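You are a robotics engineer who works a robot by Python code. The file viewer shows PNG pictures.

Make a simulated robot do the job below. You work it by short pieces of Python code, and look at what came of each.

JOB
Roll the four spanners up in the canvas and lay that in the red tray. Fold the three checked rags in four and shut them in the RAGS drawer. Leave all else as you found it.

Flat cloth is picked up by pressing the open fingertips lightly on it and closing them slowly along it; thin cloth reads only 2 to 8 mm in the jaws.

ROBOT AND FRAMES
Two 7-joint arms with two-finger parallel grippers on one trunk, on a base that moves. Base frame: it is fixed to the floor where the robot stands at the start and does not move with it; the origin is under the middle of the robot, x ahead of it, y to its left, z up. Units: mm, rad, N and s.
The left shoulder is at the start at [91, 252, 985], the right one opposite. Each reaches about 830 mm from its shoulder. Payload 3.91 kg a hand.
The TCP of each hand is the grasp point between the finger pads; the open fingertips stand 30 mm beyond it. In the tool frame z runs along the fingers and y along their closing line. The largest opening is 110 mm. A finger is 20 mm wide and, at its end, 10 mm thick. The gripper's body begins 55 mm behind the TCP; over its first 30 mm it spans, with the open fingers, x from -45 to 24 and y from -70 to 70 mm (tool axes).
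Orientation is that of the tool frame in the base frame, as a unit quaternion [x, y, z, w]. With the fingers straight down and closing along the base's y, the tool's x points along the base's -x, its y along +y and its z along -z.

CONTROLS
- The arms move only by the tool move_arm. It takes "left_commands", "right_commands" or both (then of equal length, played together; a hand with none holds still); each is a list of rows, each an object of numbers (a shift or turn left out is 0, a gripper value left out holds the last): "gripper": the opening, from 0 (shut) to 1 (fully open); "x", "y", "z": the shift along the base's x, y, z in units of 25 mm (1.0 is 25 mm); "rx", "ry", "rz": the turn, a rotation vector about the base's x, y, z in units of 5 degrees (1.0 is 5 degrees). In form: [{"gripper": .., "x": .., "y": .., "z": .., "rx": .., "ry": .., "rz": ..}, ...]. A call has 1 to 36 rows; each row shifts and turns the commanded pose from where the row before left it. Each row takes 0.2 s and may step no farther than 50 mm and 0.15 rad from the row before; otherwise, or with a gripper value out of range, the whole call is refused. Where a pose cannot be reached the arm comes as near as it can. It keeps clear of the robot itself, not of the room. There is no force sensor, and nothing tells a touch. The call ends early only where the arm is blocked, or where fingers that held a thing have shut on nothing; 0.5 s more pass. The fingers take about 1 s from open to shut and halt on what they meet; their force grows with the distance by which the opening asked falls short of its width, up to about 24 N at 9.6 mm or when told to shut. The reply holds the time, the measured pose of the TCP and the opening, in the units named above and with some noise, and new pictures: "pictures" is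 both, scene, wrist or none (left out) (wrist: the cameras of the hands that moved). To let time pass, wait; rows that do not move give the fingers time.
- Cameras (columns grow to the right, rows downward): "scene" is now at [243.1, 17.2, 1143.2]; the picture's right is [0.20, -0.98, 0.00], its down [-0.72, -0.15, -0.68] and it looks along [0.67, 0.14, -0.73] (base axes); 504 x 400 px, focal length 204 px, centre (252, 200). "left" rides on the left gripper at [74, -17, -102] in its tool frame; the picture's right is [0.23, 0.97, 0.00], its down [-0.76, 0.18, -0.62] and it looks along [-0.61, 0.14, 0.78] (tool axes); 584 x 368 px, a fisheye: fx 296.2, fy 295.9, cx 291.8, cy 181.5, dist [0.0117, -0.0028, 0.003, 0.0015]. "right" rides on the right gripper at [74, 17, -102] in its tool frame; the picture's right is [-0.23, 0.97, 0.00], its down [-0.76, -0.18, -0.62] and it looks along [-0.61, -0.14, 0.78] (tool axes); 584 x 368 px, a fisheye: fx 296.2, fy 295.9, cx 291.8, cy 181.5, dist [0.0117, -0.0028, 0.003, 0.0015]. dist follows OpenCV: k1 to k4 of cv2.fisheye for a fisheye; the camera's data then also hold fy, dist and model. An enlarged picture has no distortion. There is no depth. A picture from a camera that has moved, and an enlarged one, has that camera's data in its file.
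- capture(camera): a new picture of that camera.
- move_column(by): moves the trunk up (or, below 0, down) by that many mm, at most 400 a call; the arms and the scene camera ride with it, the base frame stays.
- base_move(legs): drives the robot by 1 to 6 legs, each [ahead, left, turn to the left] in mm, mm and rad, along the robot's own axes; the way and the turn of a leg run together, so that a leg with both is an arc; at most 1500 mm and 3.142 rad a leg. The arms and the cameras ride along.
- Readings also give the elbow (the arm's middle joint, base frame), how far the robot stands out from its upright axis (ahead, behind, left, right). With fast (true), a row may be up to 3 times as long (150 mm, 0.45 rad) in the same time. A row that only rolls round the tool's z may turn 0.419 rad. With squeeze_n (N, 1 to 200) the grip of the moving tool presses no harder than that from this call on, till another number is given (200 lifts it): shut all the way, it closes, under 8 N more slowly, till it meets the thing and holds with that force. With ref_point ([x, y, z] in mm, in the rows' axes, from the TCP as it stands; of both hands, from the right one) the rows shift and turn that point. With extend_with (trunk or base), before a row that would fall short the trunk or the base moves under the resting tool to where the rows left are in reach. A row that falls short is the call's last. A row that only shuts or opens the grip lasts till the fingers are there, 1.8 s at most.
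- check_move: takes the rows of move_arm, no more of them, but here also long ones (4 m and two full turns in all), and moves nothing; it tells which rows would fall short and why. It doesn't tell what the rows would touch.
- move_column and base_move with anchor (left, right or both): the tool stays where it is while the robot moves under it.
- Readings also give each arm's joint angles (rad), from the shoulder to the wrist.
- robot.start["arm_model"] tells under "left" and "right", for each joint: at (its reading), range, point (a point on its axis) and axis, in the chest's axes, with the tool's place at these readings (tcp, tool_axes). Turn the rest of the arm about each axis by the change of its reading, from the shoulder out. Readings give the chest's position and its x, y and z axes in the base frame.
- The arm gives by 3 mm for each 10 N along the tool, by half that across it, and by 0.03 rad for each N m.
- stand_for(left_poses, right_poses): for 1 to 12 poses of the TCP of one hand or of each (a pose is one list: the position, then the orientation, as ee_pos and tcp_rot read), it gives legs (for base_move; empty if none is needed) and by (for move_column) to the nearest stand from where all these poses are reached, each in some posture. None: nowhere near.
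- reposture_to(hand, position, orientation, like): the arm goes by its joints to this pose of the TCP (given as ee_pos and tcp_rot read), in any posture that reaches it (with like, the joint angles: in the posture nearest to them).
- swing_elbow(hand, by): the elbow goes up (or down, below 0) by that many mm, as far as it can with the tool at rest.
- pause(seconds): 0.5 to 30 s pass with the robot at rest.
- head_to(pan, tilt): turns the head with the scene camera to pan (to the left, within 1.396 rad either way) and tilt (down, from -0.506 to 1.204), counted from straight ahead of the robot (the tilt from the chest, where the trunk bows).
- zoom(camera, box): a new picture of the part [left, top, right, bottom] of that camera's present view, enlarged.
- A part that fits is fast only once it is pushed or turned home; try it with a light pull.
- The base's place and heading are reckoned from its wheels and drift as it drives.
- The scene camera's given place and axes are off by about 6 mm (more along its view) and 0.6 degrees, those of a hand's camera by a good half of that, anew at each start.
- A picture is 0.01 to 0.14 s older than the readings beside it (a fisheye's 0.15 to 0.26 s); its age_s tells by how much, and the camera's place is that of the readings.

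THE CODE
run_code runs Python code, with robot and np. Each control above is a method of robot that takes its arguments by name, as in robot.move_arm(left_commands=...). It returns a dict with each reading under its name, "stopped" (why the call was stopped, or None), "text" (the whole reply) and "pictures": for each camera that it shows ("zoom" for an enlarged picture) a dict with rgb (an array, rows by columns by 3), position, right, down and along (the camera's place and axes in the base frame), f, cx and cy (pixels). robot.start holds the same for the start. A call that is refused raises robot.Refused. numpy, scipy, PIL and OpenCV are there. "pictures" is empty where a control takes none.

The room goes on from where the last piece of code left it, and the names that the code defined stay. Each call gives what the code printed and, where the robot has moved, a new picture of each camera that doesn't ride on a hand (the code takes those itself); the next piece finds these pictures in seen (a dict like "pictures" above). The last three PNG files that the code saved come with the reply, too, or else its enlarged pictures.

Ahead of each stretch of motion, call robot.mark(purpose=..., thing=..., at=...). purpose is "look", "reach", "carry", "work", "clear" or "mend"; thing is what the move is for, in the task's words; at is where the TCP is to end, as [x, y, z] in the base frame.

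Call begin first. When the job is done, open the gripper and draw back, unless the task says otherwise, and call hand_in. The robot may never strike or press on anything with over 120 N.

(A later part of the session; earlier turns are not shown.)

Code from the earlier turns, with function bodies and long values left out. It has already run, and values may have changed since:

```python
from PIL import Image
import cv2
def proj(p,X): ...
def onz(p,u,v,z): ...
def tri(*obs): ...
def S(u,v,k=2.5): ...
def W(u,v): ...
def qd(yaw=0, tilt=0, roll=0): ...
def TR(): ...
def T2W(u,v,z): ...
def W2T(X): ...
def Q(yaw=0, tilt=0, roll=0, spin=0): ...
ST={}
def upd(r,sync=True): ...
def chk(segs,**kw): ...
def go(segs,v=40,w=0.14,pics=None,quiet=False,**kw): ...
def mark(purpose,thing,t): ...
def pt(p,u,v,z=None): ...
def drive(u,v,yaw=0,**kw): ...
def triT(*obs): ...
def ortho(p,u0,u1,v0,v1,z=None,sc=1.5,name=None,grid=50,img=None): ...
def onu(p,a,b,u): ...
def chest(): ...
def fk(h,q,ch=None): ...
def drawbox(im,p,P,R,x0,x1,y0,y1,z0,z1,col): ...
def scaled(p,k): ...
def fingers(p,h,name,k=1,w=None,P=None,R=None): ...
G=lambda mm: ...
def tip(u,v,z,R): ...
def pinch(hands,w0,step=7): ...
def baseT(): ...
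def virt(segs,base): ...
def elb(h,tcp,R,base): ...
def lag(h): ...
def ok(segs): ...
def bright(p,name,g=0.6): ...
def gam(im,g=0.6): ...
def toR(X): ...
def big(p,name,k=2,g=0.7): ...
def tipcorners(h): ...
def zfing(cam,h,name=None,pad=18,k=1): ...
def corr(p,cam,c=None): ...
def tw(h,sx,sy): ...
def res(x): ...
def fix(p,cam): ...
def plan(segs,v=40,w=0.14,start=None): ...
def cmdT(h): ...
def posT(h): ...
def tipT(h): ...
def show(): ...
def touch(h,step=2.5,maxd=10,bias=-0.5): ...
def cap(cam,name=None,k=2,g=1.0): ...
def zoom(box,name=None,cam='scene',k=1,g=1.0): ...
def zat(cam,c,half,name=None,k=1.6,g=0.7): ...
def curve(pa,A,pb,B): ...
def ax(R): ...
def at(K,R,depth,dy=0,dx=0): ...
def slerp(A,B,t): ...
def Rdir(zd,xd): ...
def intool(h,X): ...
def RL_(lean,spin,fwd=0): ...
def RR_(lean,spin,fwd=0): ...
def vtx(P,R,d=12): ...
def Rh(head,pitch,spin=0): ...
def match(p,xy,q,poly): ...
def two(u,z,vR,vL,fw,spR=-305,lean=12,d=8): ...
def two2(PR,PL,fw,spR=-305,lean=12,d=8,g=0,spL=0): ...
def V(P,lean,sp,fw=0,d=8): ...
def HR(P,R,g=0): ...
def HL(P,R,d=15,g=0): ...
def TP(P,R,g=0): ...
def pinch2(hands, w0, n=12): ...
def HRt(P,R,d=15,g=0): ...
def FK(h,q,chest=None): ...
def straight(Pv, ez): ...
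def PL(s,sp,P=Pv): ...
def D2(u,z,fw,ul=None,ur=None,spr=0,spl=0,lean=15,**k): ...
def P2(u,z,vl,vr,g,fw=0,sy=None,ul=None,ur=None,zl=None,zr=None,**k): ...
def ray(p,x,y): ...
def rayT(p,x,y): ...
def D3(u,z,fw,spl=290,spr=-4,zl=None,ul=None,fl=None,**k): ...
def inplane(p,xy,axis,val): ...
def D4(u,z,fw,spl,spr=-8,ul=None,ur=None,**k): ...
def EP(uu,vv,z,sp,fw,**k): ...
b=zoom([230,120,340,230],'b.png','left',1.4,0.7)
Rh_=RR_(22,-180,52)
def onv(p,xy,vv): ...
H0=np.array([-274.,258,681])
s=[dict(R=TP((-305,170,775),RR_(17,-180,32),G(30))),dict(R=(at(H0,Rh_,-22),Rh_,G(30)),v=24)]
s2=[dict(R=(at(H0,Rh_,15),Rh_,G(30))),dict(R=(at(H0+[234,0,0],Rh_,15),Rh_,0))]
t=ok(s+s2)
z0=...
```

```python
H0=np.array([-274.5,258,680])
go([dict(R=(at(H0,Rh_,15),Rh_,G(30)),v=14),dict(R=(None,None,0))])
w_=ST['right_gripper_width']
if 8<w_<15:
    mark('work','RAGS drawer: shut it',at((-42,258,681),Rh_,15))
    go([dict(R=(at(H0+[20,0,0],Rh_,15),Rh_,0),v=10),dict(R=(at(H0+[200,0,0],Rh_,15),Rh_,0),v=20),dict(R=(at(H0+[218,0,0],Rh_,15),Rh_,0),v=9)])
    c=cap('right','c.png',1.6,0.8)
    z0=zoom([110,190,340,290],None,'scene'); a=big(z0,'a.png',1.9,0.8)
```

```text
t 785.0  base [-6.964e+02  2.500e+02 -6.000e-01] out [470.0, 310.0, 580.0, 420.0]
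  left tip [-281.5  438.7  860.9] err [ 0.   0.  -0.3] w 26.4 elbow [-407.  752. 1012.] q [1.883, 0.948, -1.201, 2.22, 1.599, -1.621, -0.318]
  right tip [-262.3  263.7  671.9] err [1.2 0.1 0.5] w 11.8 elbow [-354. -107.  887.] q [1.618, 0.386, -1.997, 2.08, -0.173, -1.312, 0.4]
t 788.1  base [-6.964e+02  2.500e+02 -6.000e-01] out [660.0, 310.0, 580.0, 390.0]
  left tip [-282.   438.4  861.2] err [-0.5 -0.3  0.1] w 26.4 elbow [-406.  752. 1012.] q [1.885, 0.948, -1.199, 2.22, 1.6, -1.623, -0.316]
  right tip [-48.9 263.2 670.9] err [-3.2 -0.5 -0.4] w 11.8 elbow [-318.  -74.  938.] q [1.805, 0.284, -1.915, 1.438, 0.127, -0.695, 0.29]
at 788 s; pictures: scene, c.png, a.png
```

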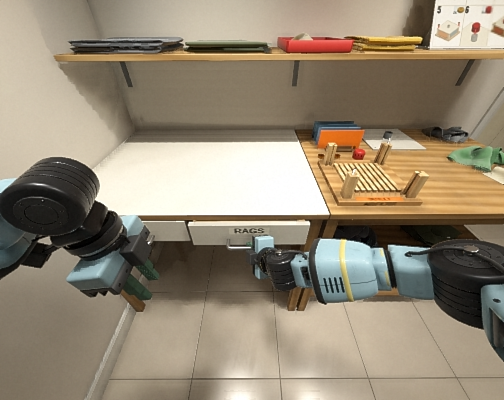

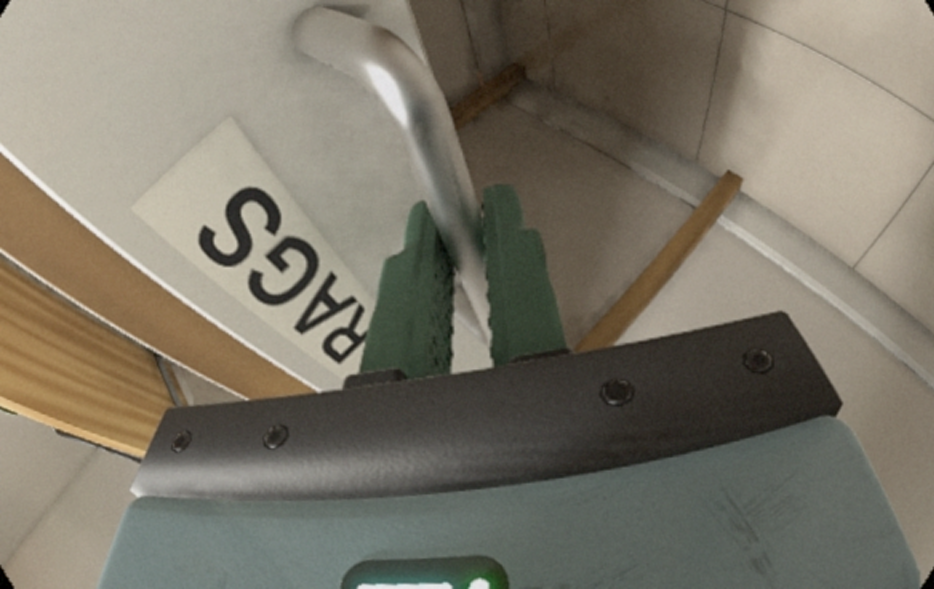

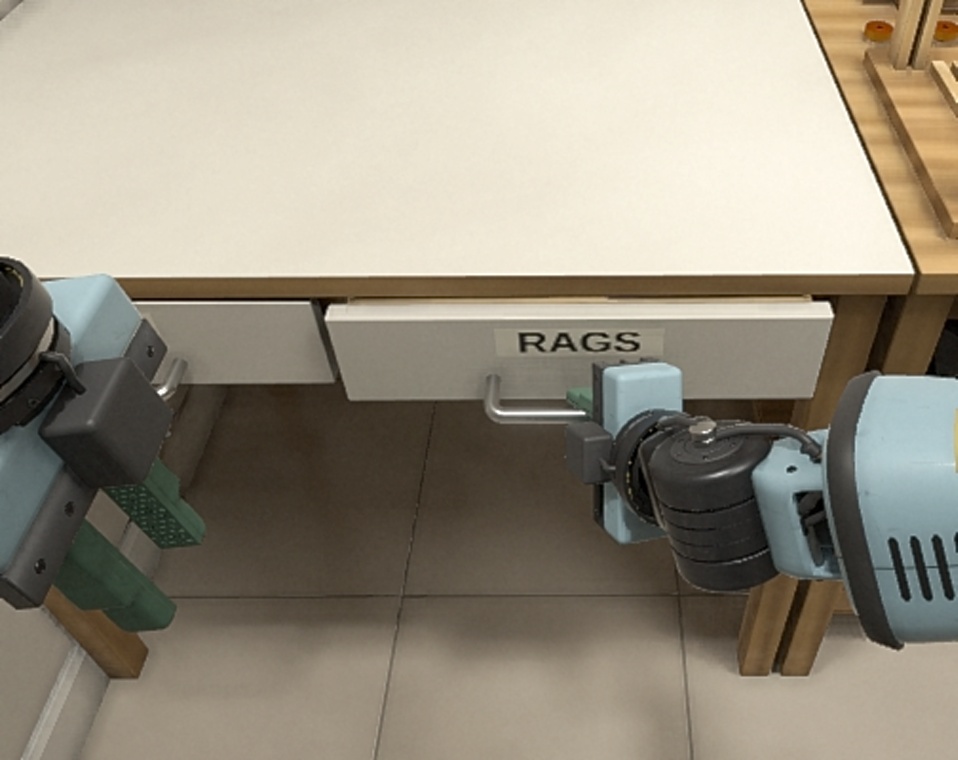

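```python
for d_ in (236,241,245):
    go([dict(R=(at(H0+[d_,0,0],Rh_,15),Rh_,0),v=7)],quiet=True)
    e=posT('right')-np.array(cmdT('right')); print(d_,tipT('right').round(1),e.round(1))
    if e[0]<-6: break
c=cap('right','c.png',1.6,0.8)
z0=zoom([110,190,340,290],None,'scene'); a=big(z0,'a.png',1.9,0.8)
```

```text
236 [-30.9 263.2 671. ] [-3.3 -0.5 -0.4]
241 [-30.9 263.2 670.9] [-8.2 -0.5 -0.4]
at 789 s; pictures: scene, c.png, a.png
```

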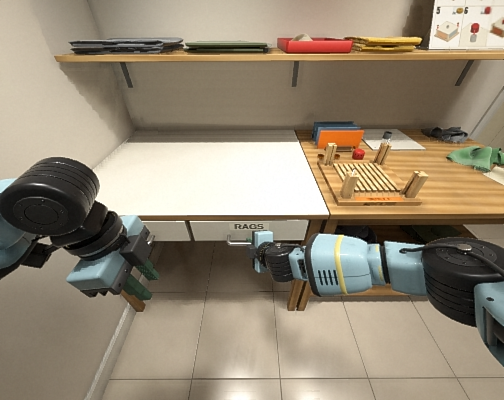

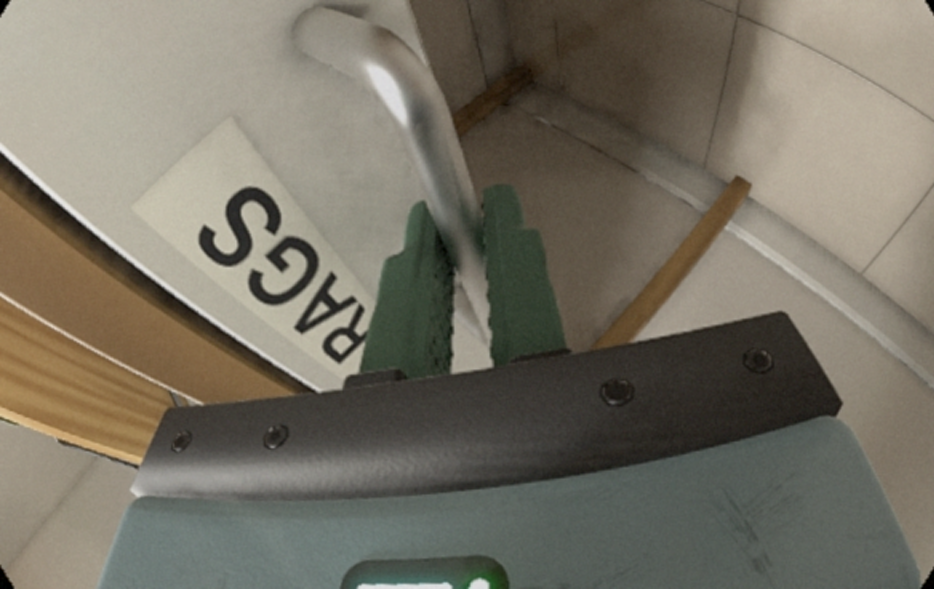

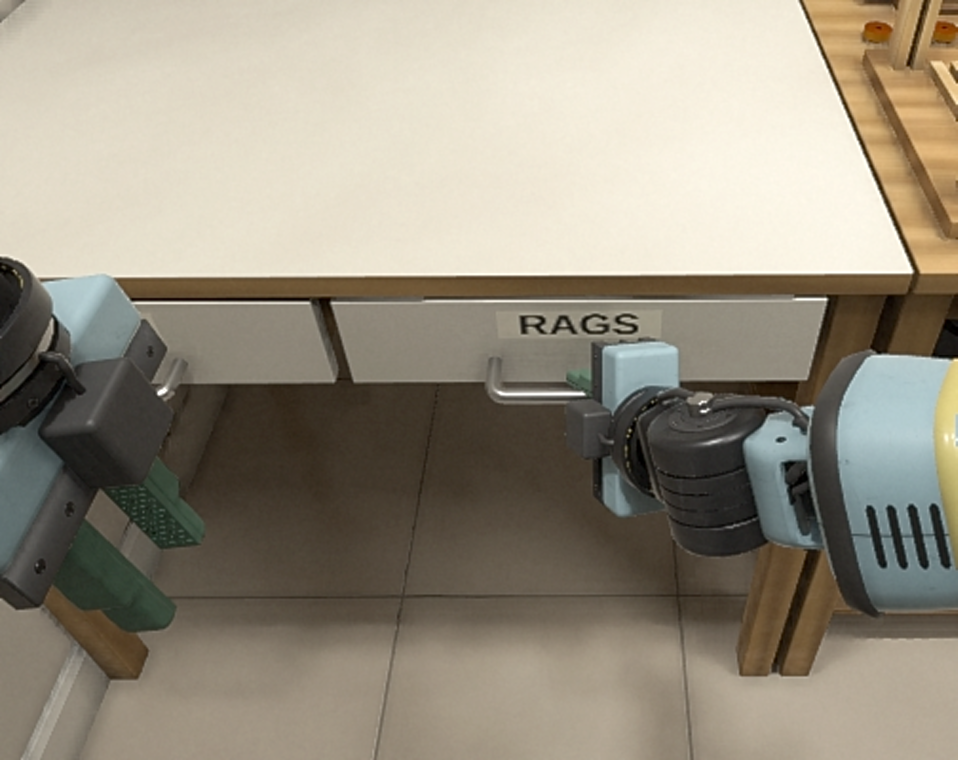

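```python
Hc=H0+[233.5,0,0]
s=[dict(R=(at(Hc,Rh_,15),Rh_,0),n=1),dict(R=(None,None,G(30))),dict(R=(at(Hc,Rh_,-40),Rh_,G(30)),v=16),
   dict(R=TP((-230,90,830),RR_(14,-180,22),1),L=(None,None,1),v=32)]
t=ok(s); print(t[:300])
if t.startswith('every'):
    mark('clear','RAGS drawer handle',tip(-230,90,830,RR_(14,-180,22)))
    go(s)
    z0=zoom([90,190,340,290],None,'scene'); a=big(z0,'a.png',2.0,0.8)
    b=zoom([262,15,342,70],'b.png','scene',1.9,0.9)
    c=zoom([20,0,504,230],'c.png','scene',2.2,0.9)
```

```text
every row is in reach
t 793.0  base [-6.991e+02  2.472e+02 -2.000e-01] out [530.0, 310.0, 580.0, 570.0]
  left tip [-281.2  438.7  860.6] err [ 0.4  0.  -0.6] w 110.0 elbow [-407.  752. 1011.] q [1.883, 0.949, -1.199, 2.218, 1.6, -1.62, -0.319]
  right tip [-230.3   90.6  829.1] err [-0.2  0.6 -0.9] w 109.8 elbow [-402. -249. 1109.] q [2.429, 0.897, -2.014, 2.309, 1.187, -0.99, -0.089]
at 793 s; pictures: scene, a.png, b.png, c.png
```

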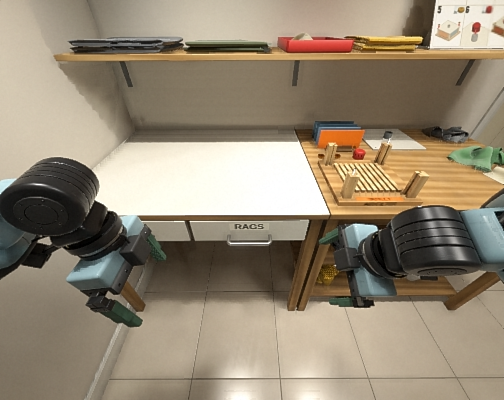

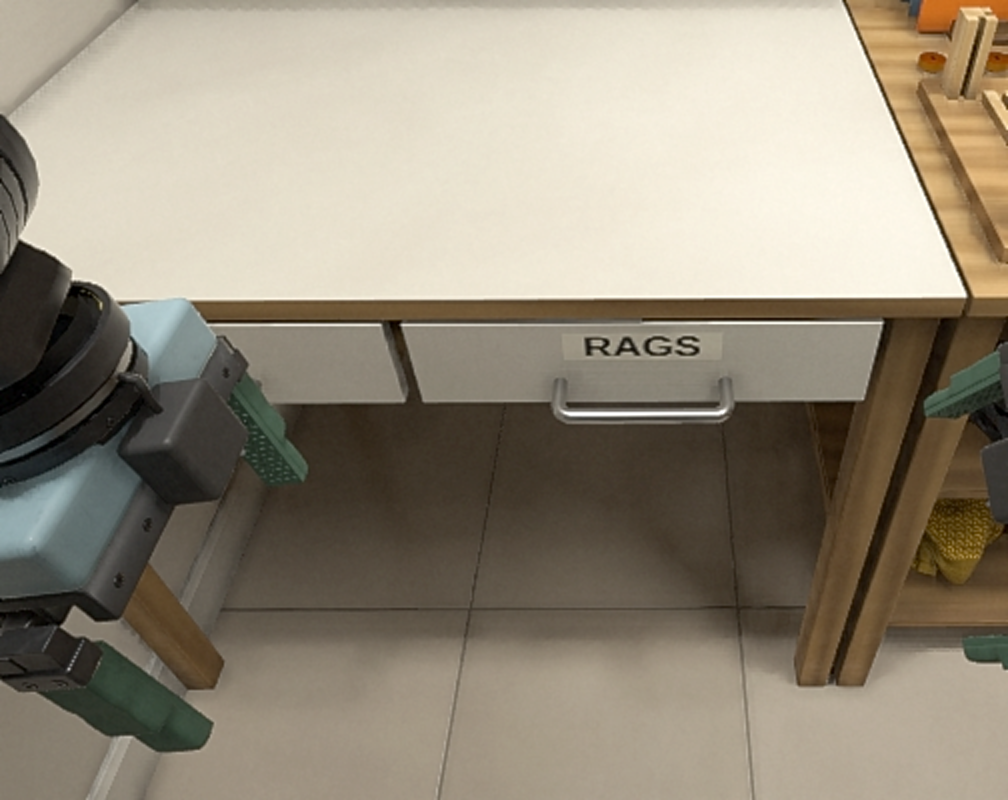

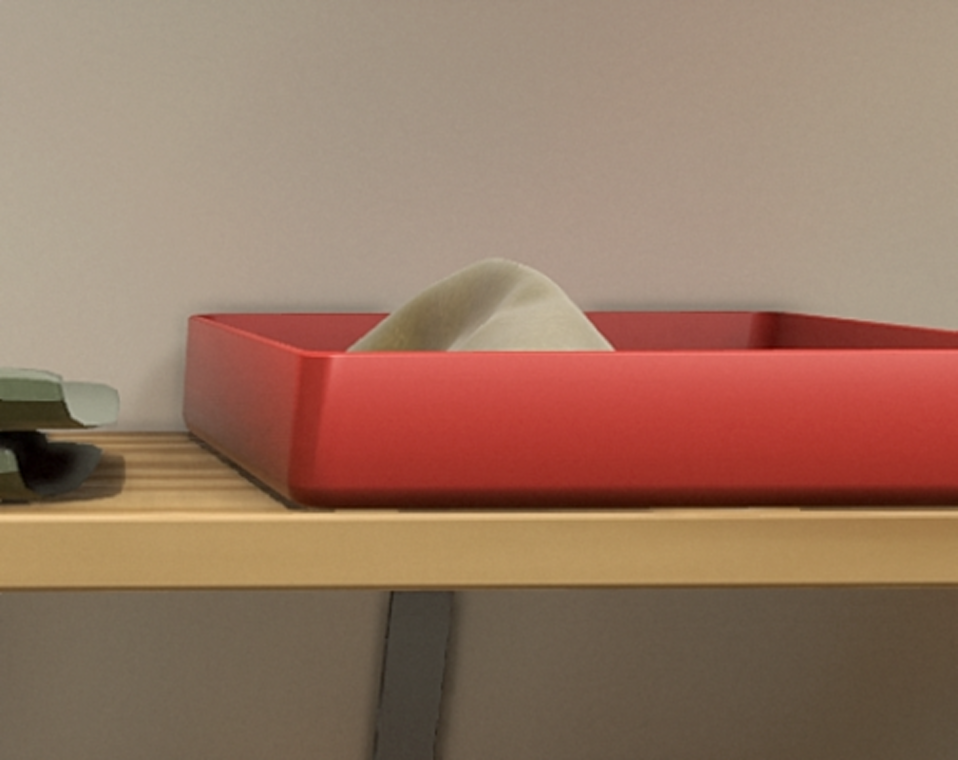

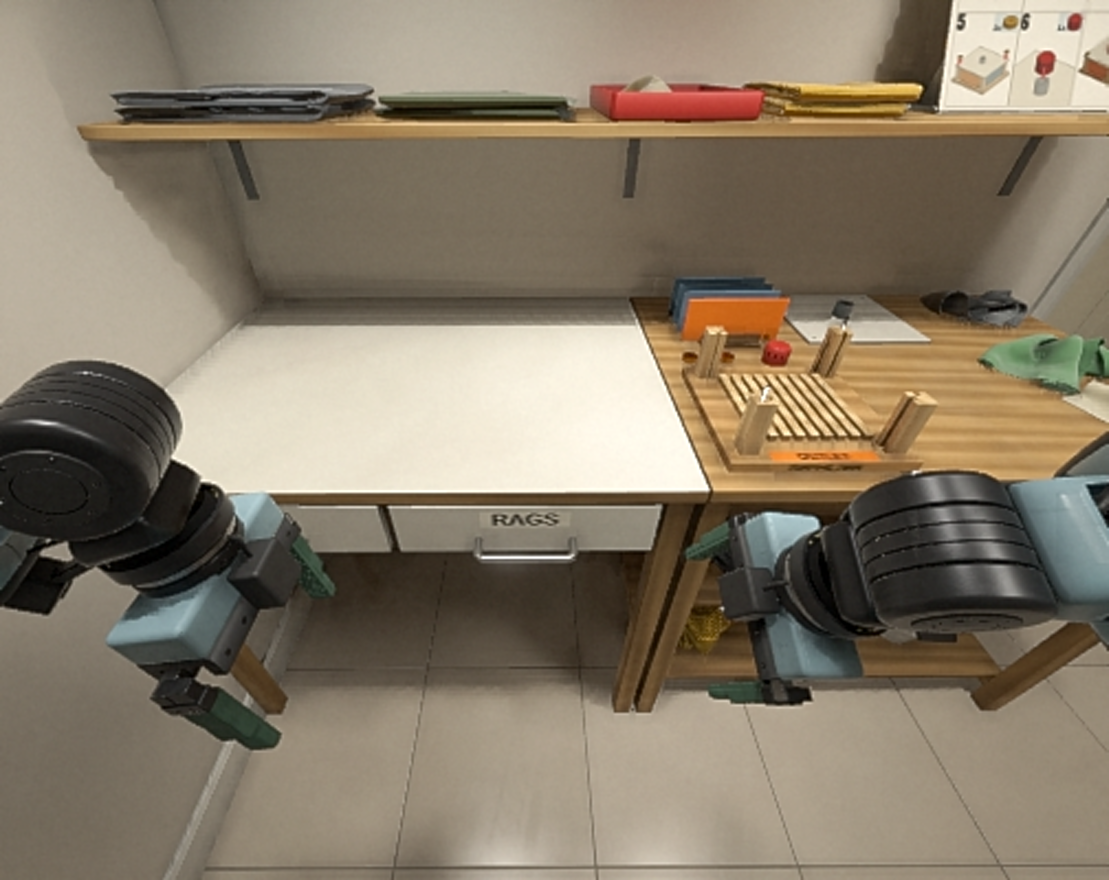

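```python
p0=robot.start['pictures']['scene']; p1=zoom([230,100,504,235],None,'scene')
i0=ortho(p0,-20,620,-620,120,z=785,sc=1.0,grid=100); i1=ortho(p1,-20,620,-620,120,z=785,sc=1.0,grid=100)
Image.fromarray(np.hstack([i0,i1])).save('cmp.png')
Image.fromarray(cv2.resize(p0['rgb'],None,fx=2,fy=2,interpolation=cv2.INTER_CUBIC)).save('start.png')
```

```text
at 793 s; pictures: cmp.png, start.png
```

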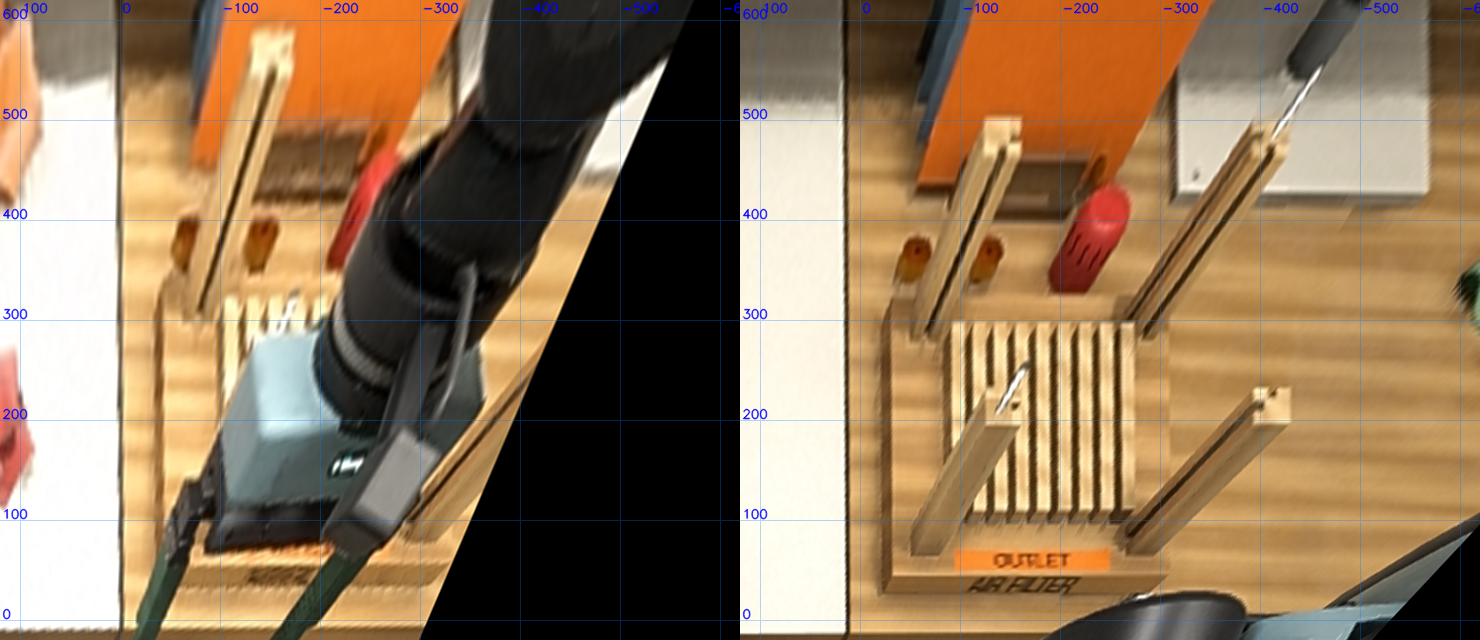

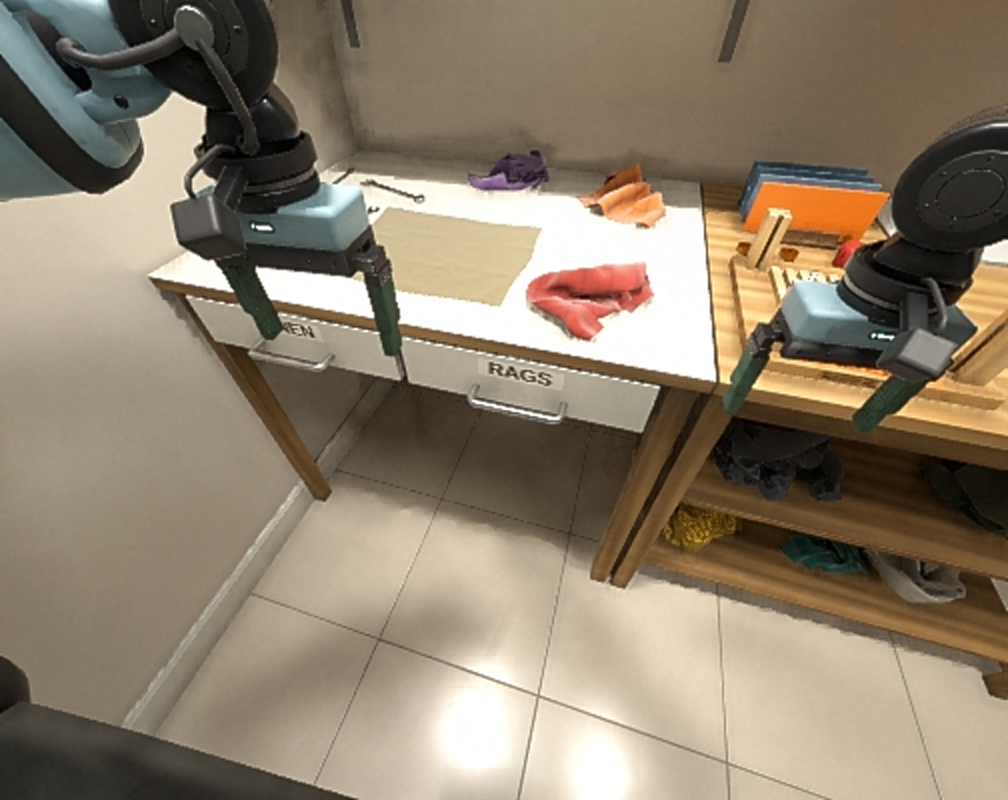

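Request:
hand_in()

```text
Handed in.
```

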